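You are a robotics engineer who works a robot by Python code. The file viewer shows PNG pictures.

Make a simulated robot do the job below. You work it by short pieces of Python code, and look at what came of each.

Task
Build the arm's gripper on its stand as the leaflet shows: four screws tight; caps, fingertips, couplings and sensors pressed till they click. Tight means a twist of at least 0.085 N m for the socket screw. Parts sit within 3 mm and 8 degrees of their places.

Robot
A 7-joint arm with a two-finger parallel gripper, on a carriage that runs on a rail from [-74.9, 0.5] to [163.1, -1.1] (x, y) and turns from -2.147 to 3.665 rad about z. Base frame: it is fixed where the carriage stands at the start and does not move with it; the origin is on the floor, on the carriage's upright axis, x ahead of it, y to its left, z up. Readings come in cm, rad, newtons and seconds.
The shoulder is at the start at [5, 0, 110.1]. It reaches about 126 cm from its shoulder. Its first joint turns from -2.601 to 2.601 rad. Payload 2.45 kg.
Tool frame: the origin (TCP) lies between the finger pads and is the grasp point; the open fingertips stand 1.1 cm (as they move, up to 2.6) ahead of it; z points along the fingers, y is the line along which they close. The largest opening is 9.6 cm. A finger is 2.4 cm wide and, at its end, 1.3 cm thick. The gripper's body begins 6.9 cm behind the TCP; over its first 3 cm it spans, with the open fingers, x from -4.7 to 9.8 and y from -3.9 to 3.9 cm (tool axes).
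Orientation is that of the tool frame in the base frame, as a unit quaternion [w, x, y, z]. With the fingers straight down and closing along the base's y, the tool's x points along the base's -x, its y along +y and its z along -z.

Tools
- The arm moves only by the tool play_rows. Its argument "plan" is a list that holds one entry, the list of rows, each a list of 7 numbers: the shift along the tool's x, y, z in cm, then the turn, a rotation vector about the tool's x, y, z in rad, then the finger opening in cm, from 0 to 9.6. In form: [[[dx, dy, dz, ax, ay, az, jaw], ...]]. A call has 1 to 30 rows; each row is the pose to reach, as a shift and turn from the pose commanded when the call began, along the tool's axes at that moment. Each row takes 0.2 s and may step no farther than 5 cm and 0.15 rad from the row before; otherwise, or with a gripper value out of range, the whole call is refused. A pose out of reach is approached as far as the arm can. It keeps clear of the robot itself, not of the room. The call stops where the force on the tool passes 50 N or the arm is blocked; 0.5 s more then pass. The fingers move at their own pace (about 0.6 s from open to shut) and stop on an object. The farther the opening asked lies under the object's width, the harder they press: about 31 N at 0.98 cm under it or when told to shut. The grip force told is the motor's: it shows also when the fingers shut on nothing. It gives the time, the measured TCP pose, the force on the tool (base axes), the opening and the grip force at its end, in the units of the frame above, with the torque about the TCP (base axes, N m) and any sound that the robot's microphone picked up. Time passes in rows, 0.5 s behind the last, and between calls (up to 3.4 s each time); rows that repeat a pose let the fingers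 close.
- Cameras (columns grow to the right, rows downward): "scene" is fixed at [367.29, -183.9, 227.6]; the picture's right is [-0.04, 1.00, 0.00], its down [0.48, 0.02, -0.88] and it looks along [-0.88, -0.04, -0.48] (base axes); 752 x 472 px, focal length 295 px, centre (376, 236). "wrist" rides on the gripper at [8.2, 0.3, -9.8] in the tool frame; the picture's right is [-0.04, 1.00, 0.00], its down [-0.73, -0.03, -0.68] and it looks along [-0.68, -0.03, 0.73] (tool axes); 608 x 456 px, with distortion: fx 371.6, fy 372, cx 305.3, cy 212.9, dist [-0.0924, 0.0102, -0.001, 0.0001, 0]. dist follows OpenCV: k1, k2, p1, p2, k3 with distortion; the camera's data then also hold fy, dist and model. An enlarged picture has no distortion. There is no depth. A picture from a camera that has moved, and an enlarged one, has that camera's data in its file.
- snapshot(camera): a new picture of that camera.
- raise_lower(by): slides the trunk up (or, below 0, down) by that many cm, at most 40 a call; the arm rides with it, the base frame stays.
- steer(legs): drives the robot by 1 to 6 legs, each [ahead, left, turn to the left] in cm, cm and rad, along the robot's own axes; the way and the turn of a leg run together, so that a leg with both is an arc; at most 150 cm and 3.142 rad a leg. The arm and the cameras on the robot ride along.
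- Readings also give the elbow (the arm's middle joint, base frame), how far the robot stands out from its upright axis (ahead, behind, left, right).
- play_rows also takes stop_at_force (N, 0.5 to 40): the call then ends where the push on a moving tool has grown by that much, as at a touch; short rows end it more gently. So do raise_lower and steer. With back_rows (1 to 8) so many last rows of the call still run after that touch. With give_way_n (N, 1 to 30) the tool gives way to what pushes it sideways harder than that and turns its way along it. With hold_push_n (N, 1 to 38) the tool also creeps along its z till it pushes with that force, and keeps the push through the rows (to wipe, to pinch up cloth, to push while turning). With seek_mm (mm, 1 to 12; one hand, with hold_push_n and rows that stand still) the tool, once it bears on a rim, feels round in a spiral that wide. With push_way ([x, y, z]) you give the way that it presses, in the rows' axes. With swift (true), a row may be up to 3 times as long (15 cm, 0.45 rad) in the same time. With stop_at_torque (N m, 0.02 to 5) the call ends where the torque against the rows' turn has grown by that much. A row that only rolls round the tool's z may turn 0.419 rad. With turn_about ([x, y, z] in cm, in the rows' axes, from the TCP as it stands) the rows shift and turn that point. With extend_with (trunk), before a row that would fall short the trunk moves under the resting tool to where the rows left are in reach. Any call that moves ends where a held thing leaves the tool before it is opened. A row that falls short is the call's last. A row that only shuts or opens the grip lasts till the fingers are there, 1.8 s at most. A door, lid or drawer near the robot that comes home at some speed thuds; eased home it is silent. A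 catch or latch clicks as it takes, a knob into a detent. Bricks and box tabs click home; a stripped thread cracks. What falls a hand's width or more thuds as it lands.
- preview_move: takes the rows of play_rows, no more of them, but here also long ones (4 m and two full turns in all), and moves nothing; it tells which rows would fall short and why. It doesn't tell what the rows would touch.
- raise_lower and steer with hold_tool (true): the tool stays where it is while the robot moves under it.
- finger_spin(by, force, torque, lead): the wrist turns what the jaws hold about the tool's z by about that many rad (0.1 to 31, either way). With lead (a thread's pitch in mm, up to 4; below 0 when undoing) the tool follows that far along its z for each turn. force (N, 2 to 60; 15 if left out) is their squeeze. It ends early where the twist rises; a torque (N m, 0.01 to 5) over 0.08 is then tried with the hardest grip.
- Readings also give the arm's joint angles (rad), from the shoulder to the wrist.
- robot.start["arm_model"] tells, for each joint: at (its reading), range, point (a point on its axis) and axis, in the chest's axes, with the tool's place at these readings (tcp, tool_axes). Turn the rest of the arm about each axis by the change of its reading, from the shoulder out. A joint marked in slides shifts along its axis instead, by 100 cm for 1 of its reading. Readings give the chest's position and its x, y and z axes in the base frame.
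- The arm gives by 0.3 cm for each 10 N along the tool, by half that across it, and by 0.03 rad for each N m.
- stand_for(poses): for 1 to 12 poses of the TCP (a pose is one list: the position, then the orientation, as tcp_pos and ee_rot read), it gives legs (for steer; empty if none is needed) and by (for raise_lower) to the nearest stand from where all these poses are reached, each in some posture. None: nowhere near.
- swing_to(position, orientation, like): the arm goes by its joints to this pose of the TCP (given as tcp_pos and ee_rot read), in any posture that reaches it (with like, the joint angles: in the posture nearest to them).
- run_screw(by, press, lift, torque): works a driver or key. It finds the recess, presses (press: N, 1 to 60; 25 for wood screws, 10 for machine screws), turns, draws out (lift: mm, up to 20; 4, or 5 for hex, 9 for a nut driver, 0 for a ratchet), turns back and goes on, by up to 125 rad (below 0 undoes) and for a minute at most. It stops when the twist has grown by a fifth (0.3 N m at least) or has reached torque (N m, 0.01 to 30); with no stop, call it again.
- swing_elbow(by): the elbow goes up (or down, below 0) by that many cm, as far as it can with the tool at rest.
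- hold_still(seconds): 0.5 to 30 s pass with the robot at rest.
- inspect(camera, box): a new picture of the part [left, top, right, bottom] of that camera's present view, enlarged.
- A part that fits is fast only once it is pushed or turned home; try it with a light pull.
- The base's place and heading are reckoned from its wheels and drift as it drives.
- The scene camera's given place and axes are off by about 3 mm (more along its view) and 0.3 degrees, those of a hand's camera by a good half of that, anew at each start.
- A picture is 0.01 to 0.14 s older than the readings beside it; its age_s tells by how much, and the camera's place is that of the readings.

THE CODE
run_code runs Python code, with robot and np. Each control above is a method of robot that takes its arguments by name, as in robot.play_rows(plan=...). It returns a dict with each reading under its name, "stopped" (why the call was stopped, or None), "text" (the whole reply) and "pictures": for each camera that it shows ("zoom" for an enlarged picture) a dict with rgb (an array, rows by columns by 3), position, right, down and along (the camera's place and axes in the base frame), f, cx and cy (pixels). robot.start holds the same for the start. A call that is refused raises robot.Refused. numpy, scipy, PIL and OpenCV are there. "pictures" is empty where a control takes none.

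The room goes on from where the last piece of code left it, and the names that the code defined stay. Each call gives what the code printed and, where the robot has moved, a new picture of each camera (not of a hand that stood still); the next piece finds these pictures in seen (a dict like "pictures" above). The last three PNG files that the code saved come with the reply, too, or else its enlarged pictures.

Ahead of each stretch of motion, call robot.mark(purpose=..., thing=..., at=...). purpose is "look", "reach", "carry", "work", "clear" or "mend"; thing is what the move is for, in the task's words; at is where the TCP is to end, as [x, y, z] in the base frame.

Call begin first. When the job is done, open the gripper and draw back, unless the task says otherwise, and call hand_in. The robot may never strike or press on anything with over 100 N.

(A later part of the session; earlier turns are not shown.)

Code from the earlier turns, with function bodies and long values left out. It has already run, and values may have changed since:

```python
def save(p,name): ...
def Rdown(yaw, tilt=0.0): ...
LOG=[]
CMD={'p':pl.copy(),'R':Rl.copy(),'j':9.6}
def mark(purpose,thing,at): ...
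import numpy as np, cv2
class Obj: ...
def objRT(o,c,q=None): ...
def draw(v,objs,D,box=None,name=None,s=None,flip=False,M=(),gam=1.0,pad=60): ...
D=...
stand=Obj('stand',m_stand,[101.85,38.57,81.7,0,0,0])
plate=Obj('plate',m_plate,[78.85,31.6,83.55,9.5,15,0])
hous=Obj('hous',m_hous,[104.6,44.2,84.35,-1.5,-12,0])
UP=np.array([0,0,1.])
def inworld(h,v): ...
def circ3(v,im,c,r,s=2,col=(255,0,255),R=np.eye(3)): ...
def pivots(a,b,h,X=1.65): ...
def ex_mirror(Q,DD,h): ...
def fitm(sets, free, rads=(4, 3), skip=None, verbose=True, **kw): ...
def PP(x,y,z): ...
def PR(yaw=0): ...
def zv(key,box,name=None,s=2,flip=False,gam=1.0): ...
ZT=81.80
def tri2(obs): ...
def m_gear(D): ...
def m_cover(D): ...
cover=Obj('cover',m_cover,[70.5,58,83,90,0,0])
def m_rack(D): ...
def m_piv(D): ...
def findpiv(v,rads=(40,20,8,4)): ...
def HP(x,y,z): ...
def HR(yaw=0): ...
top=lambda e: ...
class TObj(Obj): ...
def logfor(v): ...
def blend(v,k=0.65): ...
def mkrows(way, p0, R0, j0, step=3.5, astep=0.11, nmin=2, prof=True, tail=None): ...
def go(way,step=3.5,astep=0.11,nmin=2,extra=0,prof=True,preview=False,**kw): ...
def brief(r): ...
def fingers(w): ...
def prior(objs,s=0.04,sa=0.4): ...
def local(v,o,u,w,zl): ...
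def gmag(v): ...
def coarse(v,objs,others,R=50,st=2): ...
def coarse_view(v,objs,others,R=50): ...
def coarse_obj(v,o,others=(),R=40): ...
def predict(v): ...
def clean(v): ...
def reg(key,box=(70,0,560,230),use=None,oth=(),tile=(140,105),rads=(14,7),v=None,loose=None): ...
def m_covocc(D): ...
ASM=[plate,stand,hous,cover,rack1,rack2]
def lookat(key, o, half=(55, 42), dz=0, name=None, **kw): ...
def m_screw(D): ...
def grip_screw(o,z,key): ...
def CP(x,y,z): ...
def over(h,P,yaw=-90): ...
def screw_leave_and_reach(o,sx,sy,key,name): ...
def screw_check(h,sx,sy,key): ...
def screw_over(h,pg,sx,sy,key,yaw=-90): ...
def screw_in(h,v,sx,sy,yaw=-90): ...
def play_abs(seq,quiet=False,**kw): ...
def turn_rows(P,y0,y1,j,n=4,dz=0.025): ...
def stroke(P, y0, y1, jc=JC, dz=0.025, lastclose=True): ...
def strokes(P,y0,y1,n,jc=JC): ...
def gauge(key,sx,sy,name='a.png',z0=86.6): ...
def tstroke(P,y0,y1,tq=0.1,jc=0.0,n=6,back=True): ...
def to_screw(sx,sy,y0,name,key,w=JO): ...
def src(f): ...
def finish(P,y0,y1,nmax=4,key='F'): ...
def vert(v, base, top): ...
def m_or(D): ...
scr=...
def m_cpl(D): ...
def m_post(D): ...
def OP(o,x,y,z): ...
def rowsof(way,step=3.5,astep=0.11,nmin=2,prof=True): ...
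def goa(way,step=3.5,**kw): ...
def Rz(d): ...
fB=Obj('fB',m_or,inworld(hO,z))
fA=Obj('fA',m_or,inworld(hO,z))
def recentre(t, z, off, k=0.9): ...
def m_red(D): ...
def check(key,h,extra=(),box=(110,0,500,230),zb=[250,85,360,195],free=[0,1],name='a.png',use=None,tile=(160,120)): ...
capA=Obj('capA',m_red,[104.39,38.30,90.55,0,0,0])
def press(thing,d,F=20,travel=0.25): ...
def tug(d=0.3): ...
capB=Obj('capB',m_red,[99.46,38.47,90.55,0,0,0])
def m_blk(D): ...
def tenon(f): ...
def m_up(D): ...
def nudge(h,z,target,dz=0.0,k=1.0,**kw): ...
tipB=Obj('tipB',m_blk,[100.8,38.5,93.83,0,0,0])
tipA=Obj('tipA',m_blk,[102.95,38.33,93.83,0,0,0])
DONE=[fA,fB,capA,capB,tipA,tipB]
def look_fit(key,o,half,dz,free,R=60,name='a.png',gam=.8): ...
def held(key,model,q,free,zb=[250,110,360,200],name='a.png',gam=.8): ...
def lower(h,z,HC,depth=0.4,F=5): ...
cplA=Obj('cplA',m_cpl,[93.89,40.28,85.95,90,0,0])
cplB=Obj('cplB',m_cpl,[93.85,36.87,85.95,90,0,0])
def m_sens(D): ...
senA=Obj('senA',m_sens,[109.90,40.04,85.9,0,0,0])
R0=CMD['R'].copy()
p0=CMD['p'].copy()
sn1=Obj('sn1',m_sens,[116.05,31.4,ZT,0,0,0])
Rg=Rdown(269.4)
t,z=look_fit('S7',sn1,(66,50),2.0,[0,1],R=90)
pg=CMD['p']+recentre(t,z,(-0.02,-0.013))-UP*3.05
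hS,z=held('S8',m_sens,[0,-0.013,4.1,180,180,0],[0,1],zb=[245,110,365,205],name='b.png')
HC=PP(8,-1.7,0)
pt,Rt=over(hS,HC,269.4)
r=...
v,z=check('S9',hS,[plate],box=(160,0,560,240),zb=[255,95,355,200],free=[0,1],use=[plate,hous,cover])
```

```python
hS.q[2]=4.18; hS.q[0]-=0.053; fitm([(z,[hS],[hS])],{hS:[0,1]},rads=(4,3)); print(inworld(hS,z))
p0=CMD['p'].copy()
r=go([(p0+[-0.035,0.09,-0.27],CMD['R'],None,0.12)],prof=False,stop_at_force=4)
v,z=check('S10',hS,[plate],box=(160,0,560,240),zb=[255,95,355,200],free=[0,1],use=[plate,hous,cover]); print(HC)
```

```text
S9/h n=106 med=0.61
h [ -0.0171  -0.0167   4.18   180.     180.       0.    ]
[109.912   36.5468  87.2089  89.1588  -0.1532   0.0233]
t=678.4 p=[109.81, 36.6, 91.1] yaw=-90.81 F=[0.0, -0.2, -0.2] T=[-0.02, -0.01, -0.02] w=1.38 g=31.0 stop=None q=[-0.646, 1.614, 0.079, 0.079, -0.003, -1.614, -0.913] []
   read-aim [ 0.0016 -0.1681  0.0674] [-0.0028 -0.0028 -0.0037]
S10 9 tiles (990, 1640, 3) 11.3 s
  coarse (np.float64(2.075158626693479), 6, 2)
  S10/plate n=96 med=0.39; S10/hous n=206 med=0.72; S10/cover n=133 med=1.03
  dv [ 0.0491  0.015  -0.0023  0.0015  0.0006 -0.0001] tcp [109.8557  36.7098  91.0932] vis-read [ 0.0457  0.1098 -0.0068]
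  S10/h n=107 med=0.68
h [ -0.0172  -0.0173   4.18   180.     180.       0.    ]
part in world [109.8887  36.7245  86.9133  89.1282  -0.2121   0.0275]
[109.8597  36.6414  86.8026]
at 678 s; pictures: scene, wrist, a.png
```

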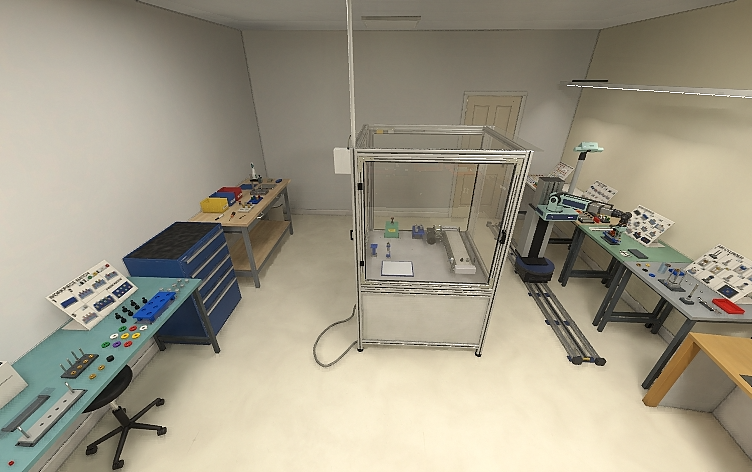

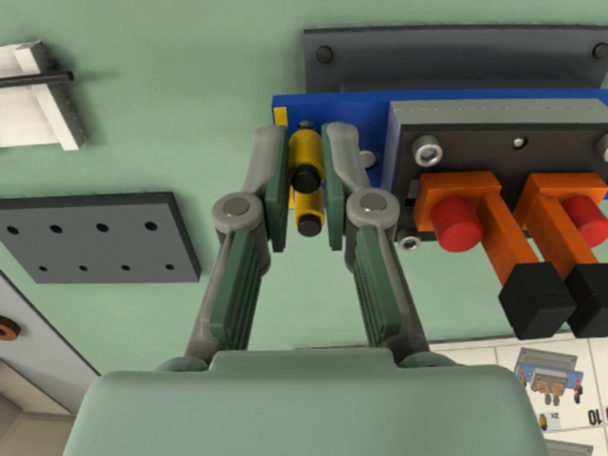

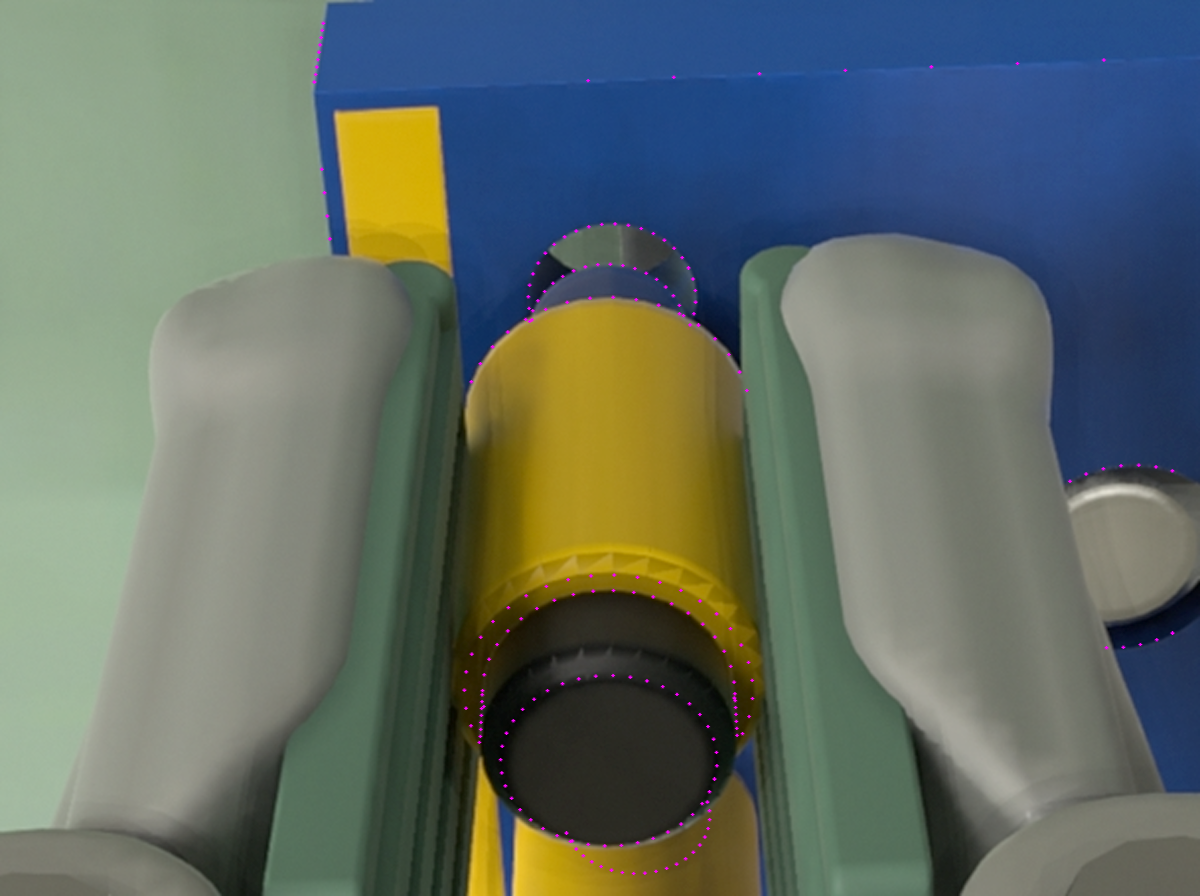

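```python
p0=CMD['p']+[-0.025,-0.04,0]
r=go([(p0-UP*0.05,CMD['R'],None,0.08),(p0-UP*0.52,CMD['R'],None,0.11)],prof=False,stop_at_force=6)
v,z=check('S11',hS,[plate],box=(160,0,560,240),zb=[255,95,355,200],free=[0,1],use=[plate,hous,cover])
```

```text
t=679.9 p=[109.73, 36.52, 90.73] yaw=-90.81 F=[-0.1, -1.1, 0.7] T=[-0.03, 0.0, 0.02] w=1.38 g=30.9 stop=None q=[-0.646, 1.607, 0.079, 0.079, -0.005, -1.607, -0.913] []
   read-aim [-0.0534 -0.2081  0.2174] [-0.0028 -0.0028 -0.0037]
S11 9 tiles (990, 1640, 3) 11.7 s
  coarse (np.float64(2.095015171322629), 4, 2)
  S11/plate n=87 med=0.51; S11/hous n=197 med=0.66; S11/cover n=124 med=1.05
  dv [-0.0153  0.0258 -0.0938  0.0013  0.0005 -0.0005] tcp [109.8032  36.6531  90.6929] vis-read [ 0.0732  0.1331 -0.0371]
  S11/h n=99 med=0.72
h [ -0.0153  -0.0185   4.18   180.     180.       0.    ]
part in world [109.8344  36.6662  86.513   89.1696  -0.1723   0.0249]
at 680 s; pictures: scene, wrist, a.png
```

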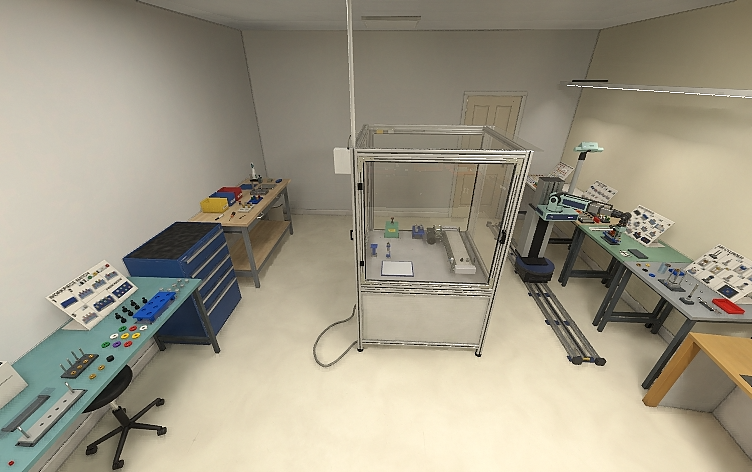

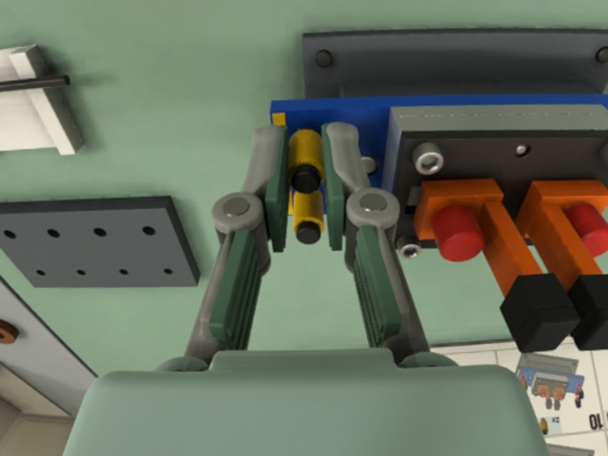

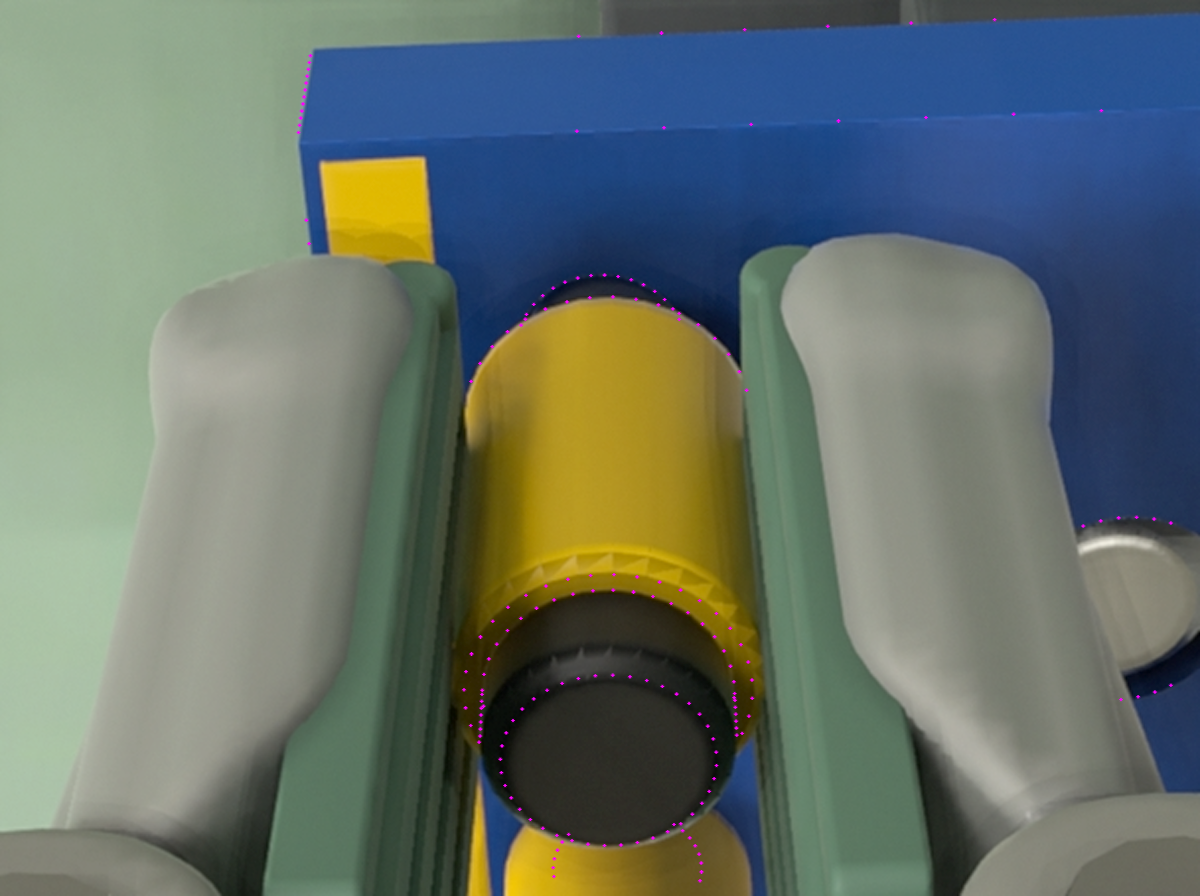

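```python
r=press('sensor',0.92,F=16,travel=0.6)
v,z=check('S12',hS,[plate],box=(160,0,560,240),zb=[255,95,355,200],free=[0,1],use=[plate,hous,cover])
```

```text
t=681.7 p=[109.83, 36.51, 90.09] yaw=-90.81 F=[1.5, 0.7, 12.6] T=[-0.05, 0.04, 0.01] w=1.38 g=31.0 stop=None q=[-0.644, 1.597, 0.079, 0.079, -0.005, -1.597, -0.915] ['heard: snap']
   read-aim [ 0.0466 -0.2181  0.4974] [-0.0028 -0.0028 -0.0037]
S12 9 tiles (990, 1640, 3) 12.7 s
  coarse (np.float64(2.052314447687971), 2, -4)
  S12/plate n=73 med=0.45; S12/hous n=208 med=0.51; S12/cover n=120 med=1.12
  dv [ 0.1151 -0.0201 -0.053   0.0015  0.0005 -0.0004] tcp [109.8323  36.6259  90.1125] vis-read [0.0023 0.1159 0.0225]
  S12/h n=96 med=0.67
h [ -0.016   -0.0188   4.18   180.     180.       0.    ]
part in world [109.8633  36.6395  85.9325  89.1766  -0.1643   0.0259]
at 682 s; pictures: scene, wrist, a.png
```

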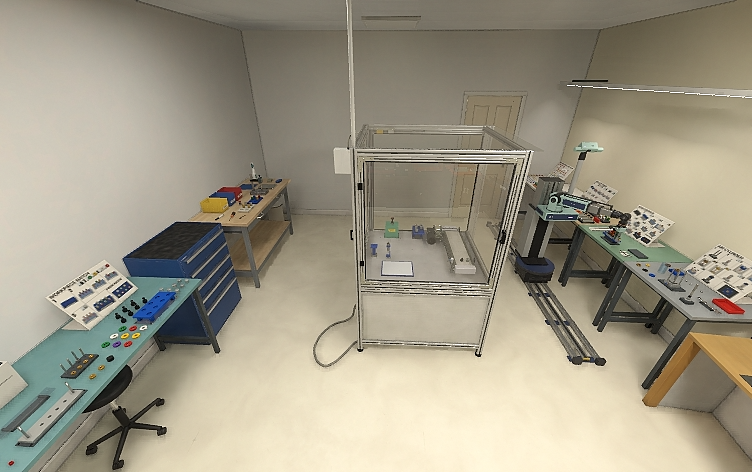

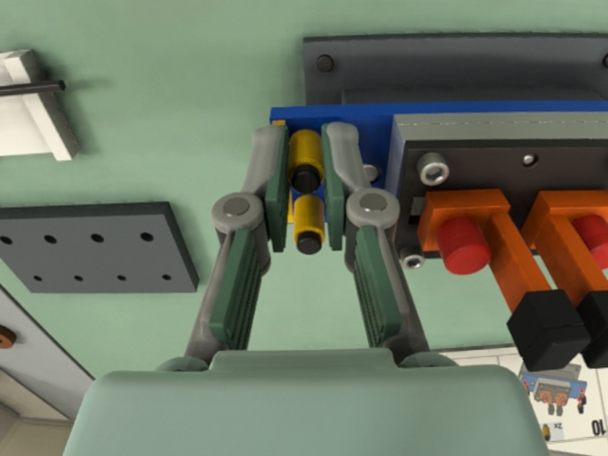

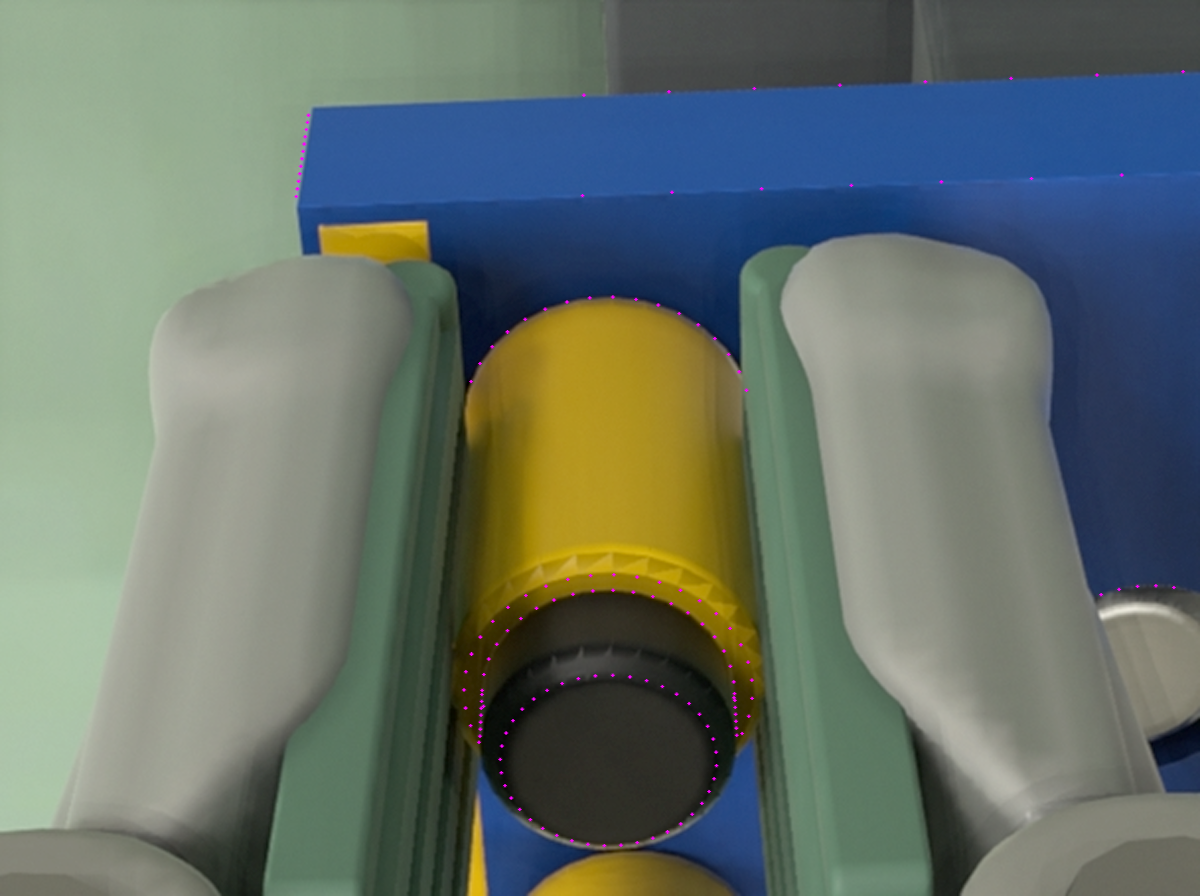

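```python
senB=Obj('senB',m_sens,[109.86,36.64,85.9,0,0,0]); DONE.append(senB)
p0=CMD['p']+UP*0.45; R0=CMD['R'].copy(); pe=np.array([102.0,34.5,106.0])
mark('clear','sensor',pe)
play_abs([(p0,R0,0.2),(p0,R0,1.5),(p0,R0,2.6),(p0,R0,2.6)])
p0=CMD['p'].copy()
r=goa([(p0+UP*3.2,R0,2.6,1.3),(p0+[0,-0.8,10.5],R0,2.8),(pe,Rdown(269.4),9.0)],step=3.0)
v=reg('Z1',box=(140,0,480,190),use=[plate,hous,stand,cover],loose=[],oth=list(scr)+list(DONE),tile=(102,76),rads=(12,6))
a=v['rgb']; save(cv2.resize(np.ascontiguousarray(a[::-1,::-1]),None,fx=0.75,fy=0.75,interpolation=cv2.INTER_AREA),'a.png')
```

```text
t=682.8 p=[109.78, 36.51, 90.04] yaw=-90.81 F=[1.0, 0.8, -0.1] T=[-0.02, -0.01, -0.02] w=2.55 g=0.1 stop=None q=[-0.644, 1.599, 0.079, 0.079, -0.005, -1.597, -0.915] ['mean force: [0.43, 0.14, 0.52]']
t=685.1 p=[102.01, 34.37, 106.18] yaw=-90.81 F=[-0.5, 0.3, 0.3] T=[-0.02, -0.02, 0.01] w=9.01 g=0.1 stop=None q=[-0.698, 1.887, 0.056, 0.056, 0.0, -1.888, -0.86] []
   read-aim [ 0.01 -0.13  0.18] [ 0.      0.     -0.0037]
Z1 12 tiles (1203, 2155, 3) 18.6 s
  coarse (np.float64(2.1272135295183126), 2, 2)
  Z1/plate n=224 med=0.26; Z1/hous n=163 med=0.94; Z1/stand n=105 med=0.80; Z1/cover n=238 med=0.37
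  dv [ 0.0134 -0.003   0.0952 -0.0003  0.0006 -0.002 ] tcp [102.0038  34.4701 106.1598] vis-read [-0.0062  0.1001 -0.0202]
at 685 s; pictures: scene, wrist, a.png
```

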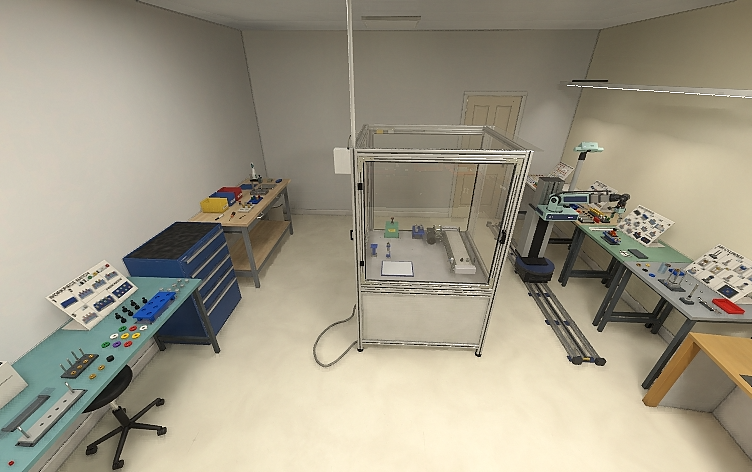

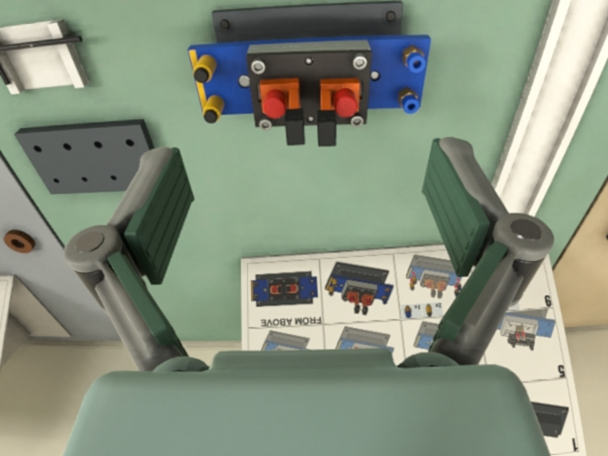

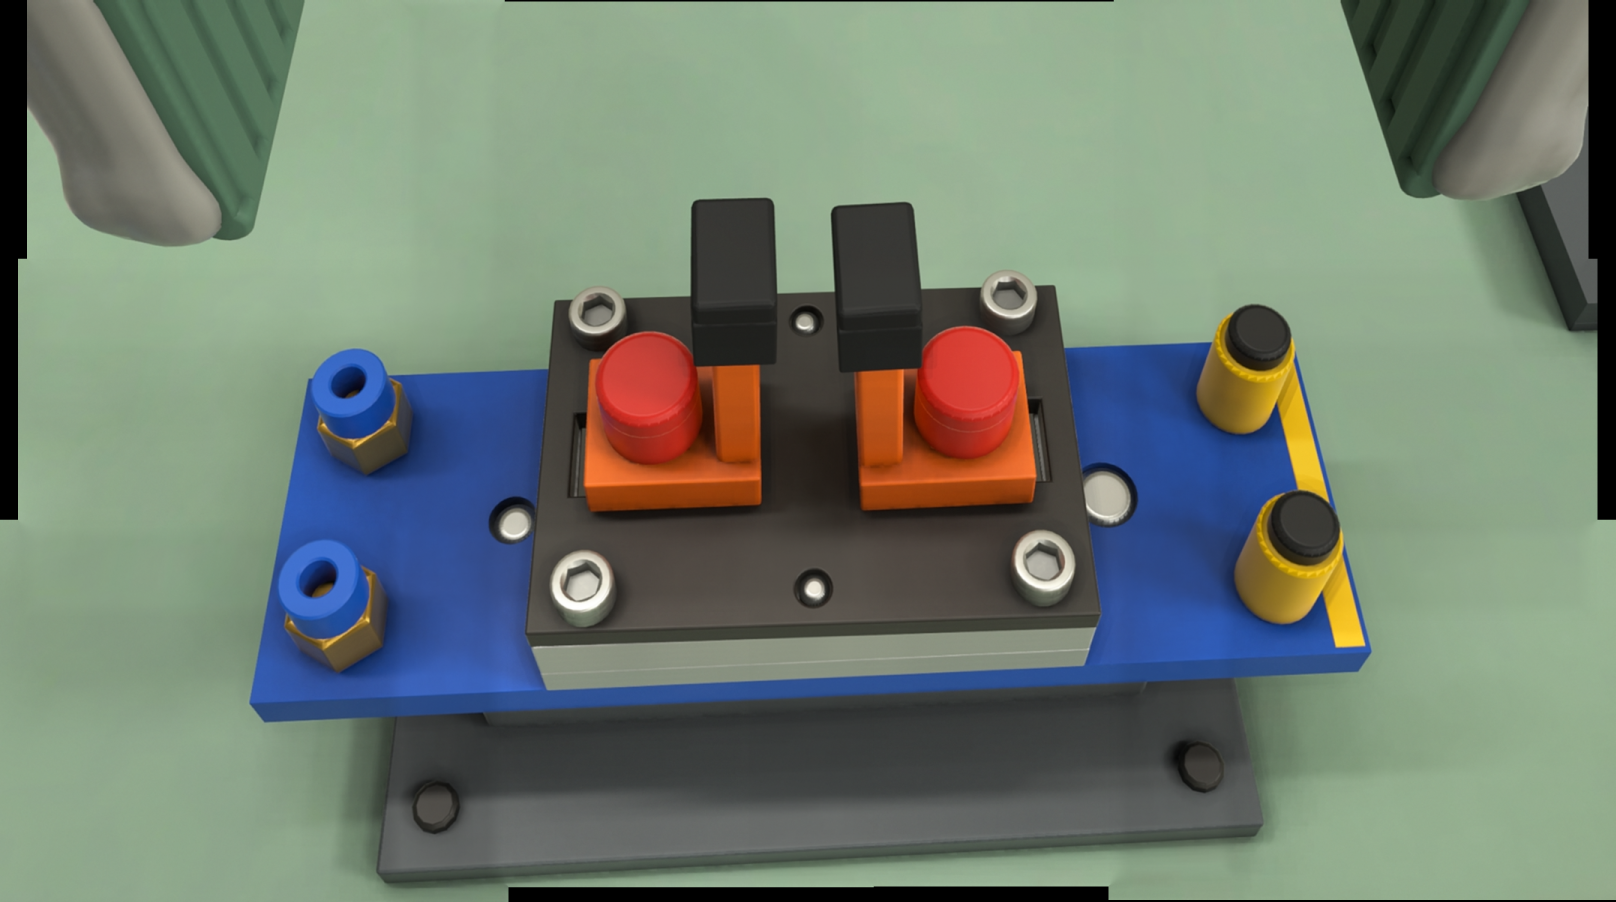

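```python
allo=ASM+scr+DONE
fB.q[:2]=[99.44,38.5]; capB.q[:2]=[99.45,38.5]; tipB.q[:2]=[100.87,38.5]; tipA.q[:2]=[102.92,38.33]
for o in (tipA,tipB,capA,capB,cplA,cplB,senA,senB): coarse_obj(v,o,allo,R=12)
free={fA:[0,1,3,5],fB:[0,1,3,5],tipA:[0,1,3],tipB:[0,1,3],capA:[0,1],capB:[0,1],cplA:[0,1,3],cplB:[0,1,3],senA:[0,1],senB:[0,1]}
for s_ in scr: free[s_]=[0,1]
fitm([(v,list(free),allo)],free,rads=(6,4,3),verbose=False)
Rp,pp=objRT(plate,None)
nom={fA:(2.5,0),fB:(-2.5,0),capA:(2.5,0),capB:(-2.5,0),tipA:(1.134,0),tipB:(-1.134,0),cplA:(-8,1.7),cplB:(-8,-1.7),senA:(8,1.7),senB:(8,-1.7)}
for s_,(sx,sy) in zip(scr,[(1,1),(-1,-1),(1,-1),(-1,1)]): nom[s_]=(3.6*sx,2.325*sy)
for o,n in nom.items():
    e=(Rp.T@(o.q[:3]-pp))[:2]-n; print(o.name,'off mm',np.round(e*10,1),'angles',np.round(o.q[3:],1))
draw(v,list(free),D,name='a.png',box=(330,180,1900,900))
zl=zv('Z1',[240,245,470,335],None); save(cv2.resize(np.ascontiguousarray(zl['rgb'][::-1,::-1]),None,fx=2,fy=2,interpolation=cv2.INTER_CUBIC),'b.png')
print([ (L['time_s'],L['text'].split('heard:')[1].split('\n')[0]) for L in LOG if 'heard:' in L['text']])
print('largest force read',max(np.linalg.norm(L['force']) for L in LOG))
```

```text
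fA off mm [ 0.2 -1. ] angles [179.1  -0.2   1. ]
fB off mm [-0.   0.5] angles [-0.  -0.4  2. ]
capA off mm [ 0.2 -1.1] angles [0. 0. 0.]
capB off mm [-0.1  0.1] angles [0. 0. 0.]
tipA off mm [-1.1 -0.8] angles [0.5 0.  0. ]
tipB off mm [1.5 0.9] angles [-1.3  0.   0. ]
cplA off mm [-0.4  0.4] angles [92.3  0.   0. ]
cplB off mm [-0.1  0.1] angles [90.2  0.   0. ]
senA off mm [0.3 0.4] angles [0. 0. 0.]
senB off mm [0.3 0.3] angles [0. 0. 0.]
s0 off mm [0.1 0.1] angles [0. 0. 0.]
s1 off mm [ 0. -0.] angles [0. 0. 0.]
s2 off mm [0.1 0. ] angles [0. 0. 0.]
s3 off mm [ 0.  -0.1] angles [0. 0. 0.]
[(567.0, ' snap'), (586.1, ' snap'), (605.8, ' snap'), (624.4, ' snap'), (640.0, ' snap'), (652.6, ' snap'), (668.3, ' snap'), (681.7, ' snap')]
largest force read 18.173607236869625
at 685 s; pictures: a.png, b.png
```

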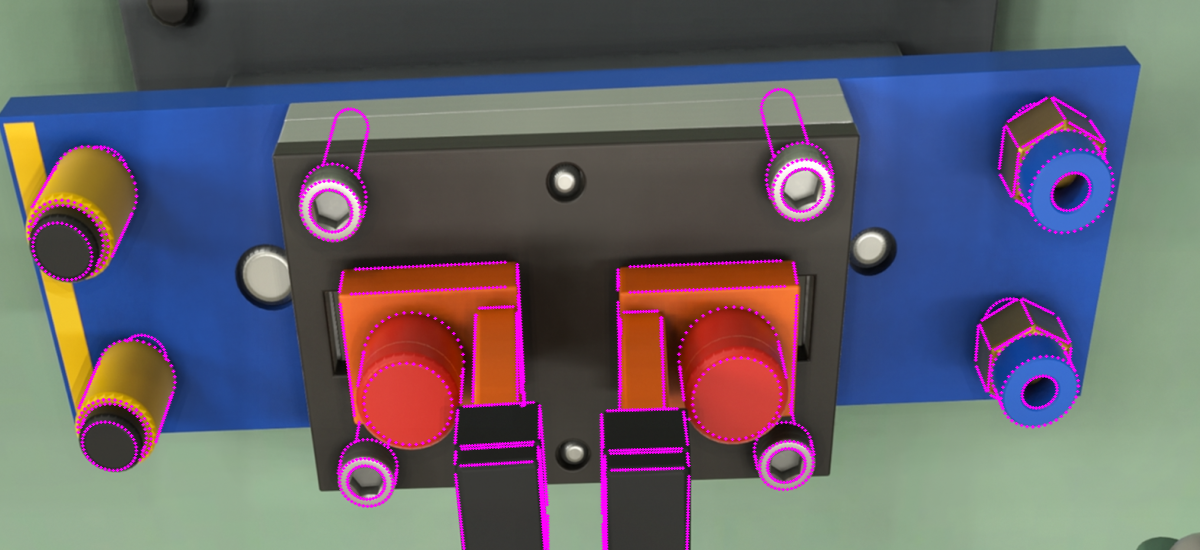

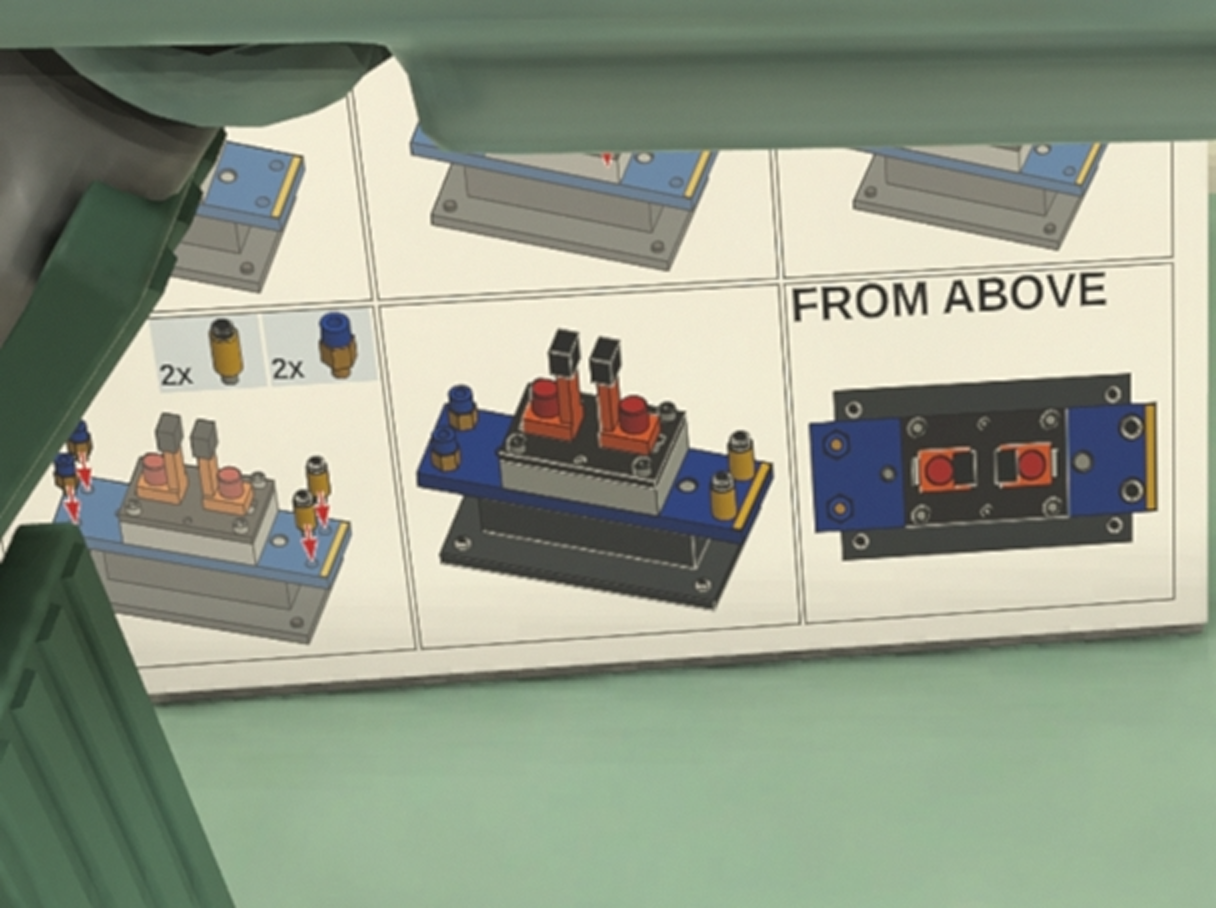

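Request:
hand_in()

```text
Handed in.
```

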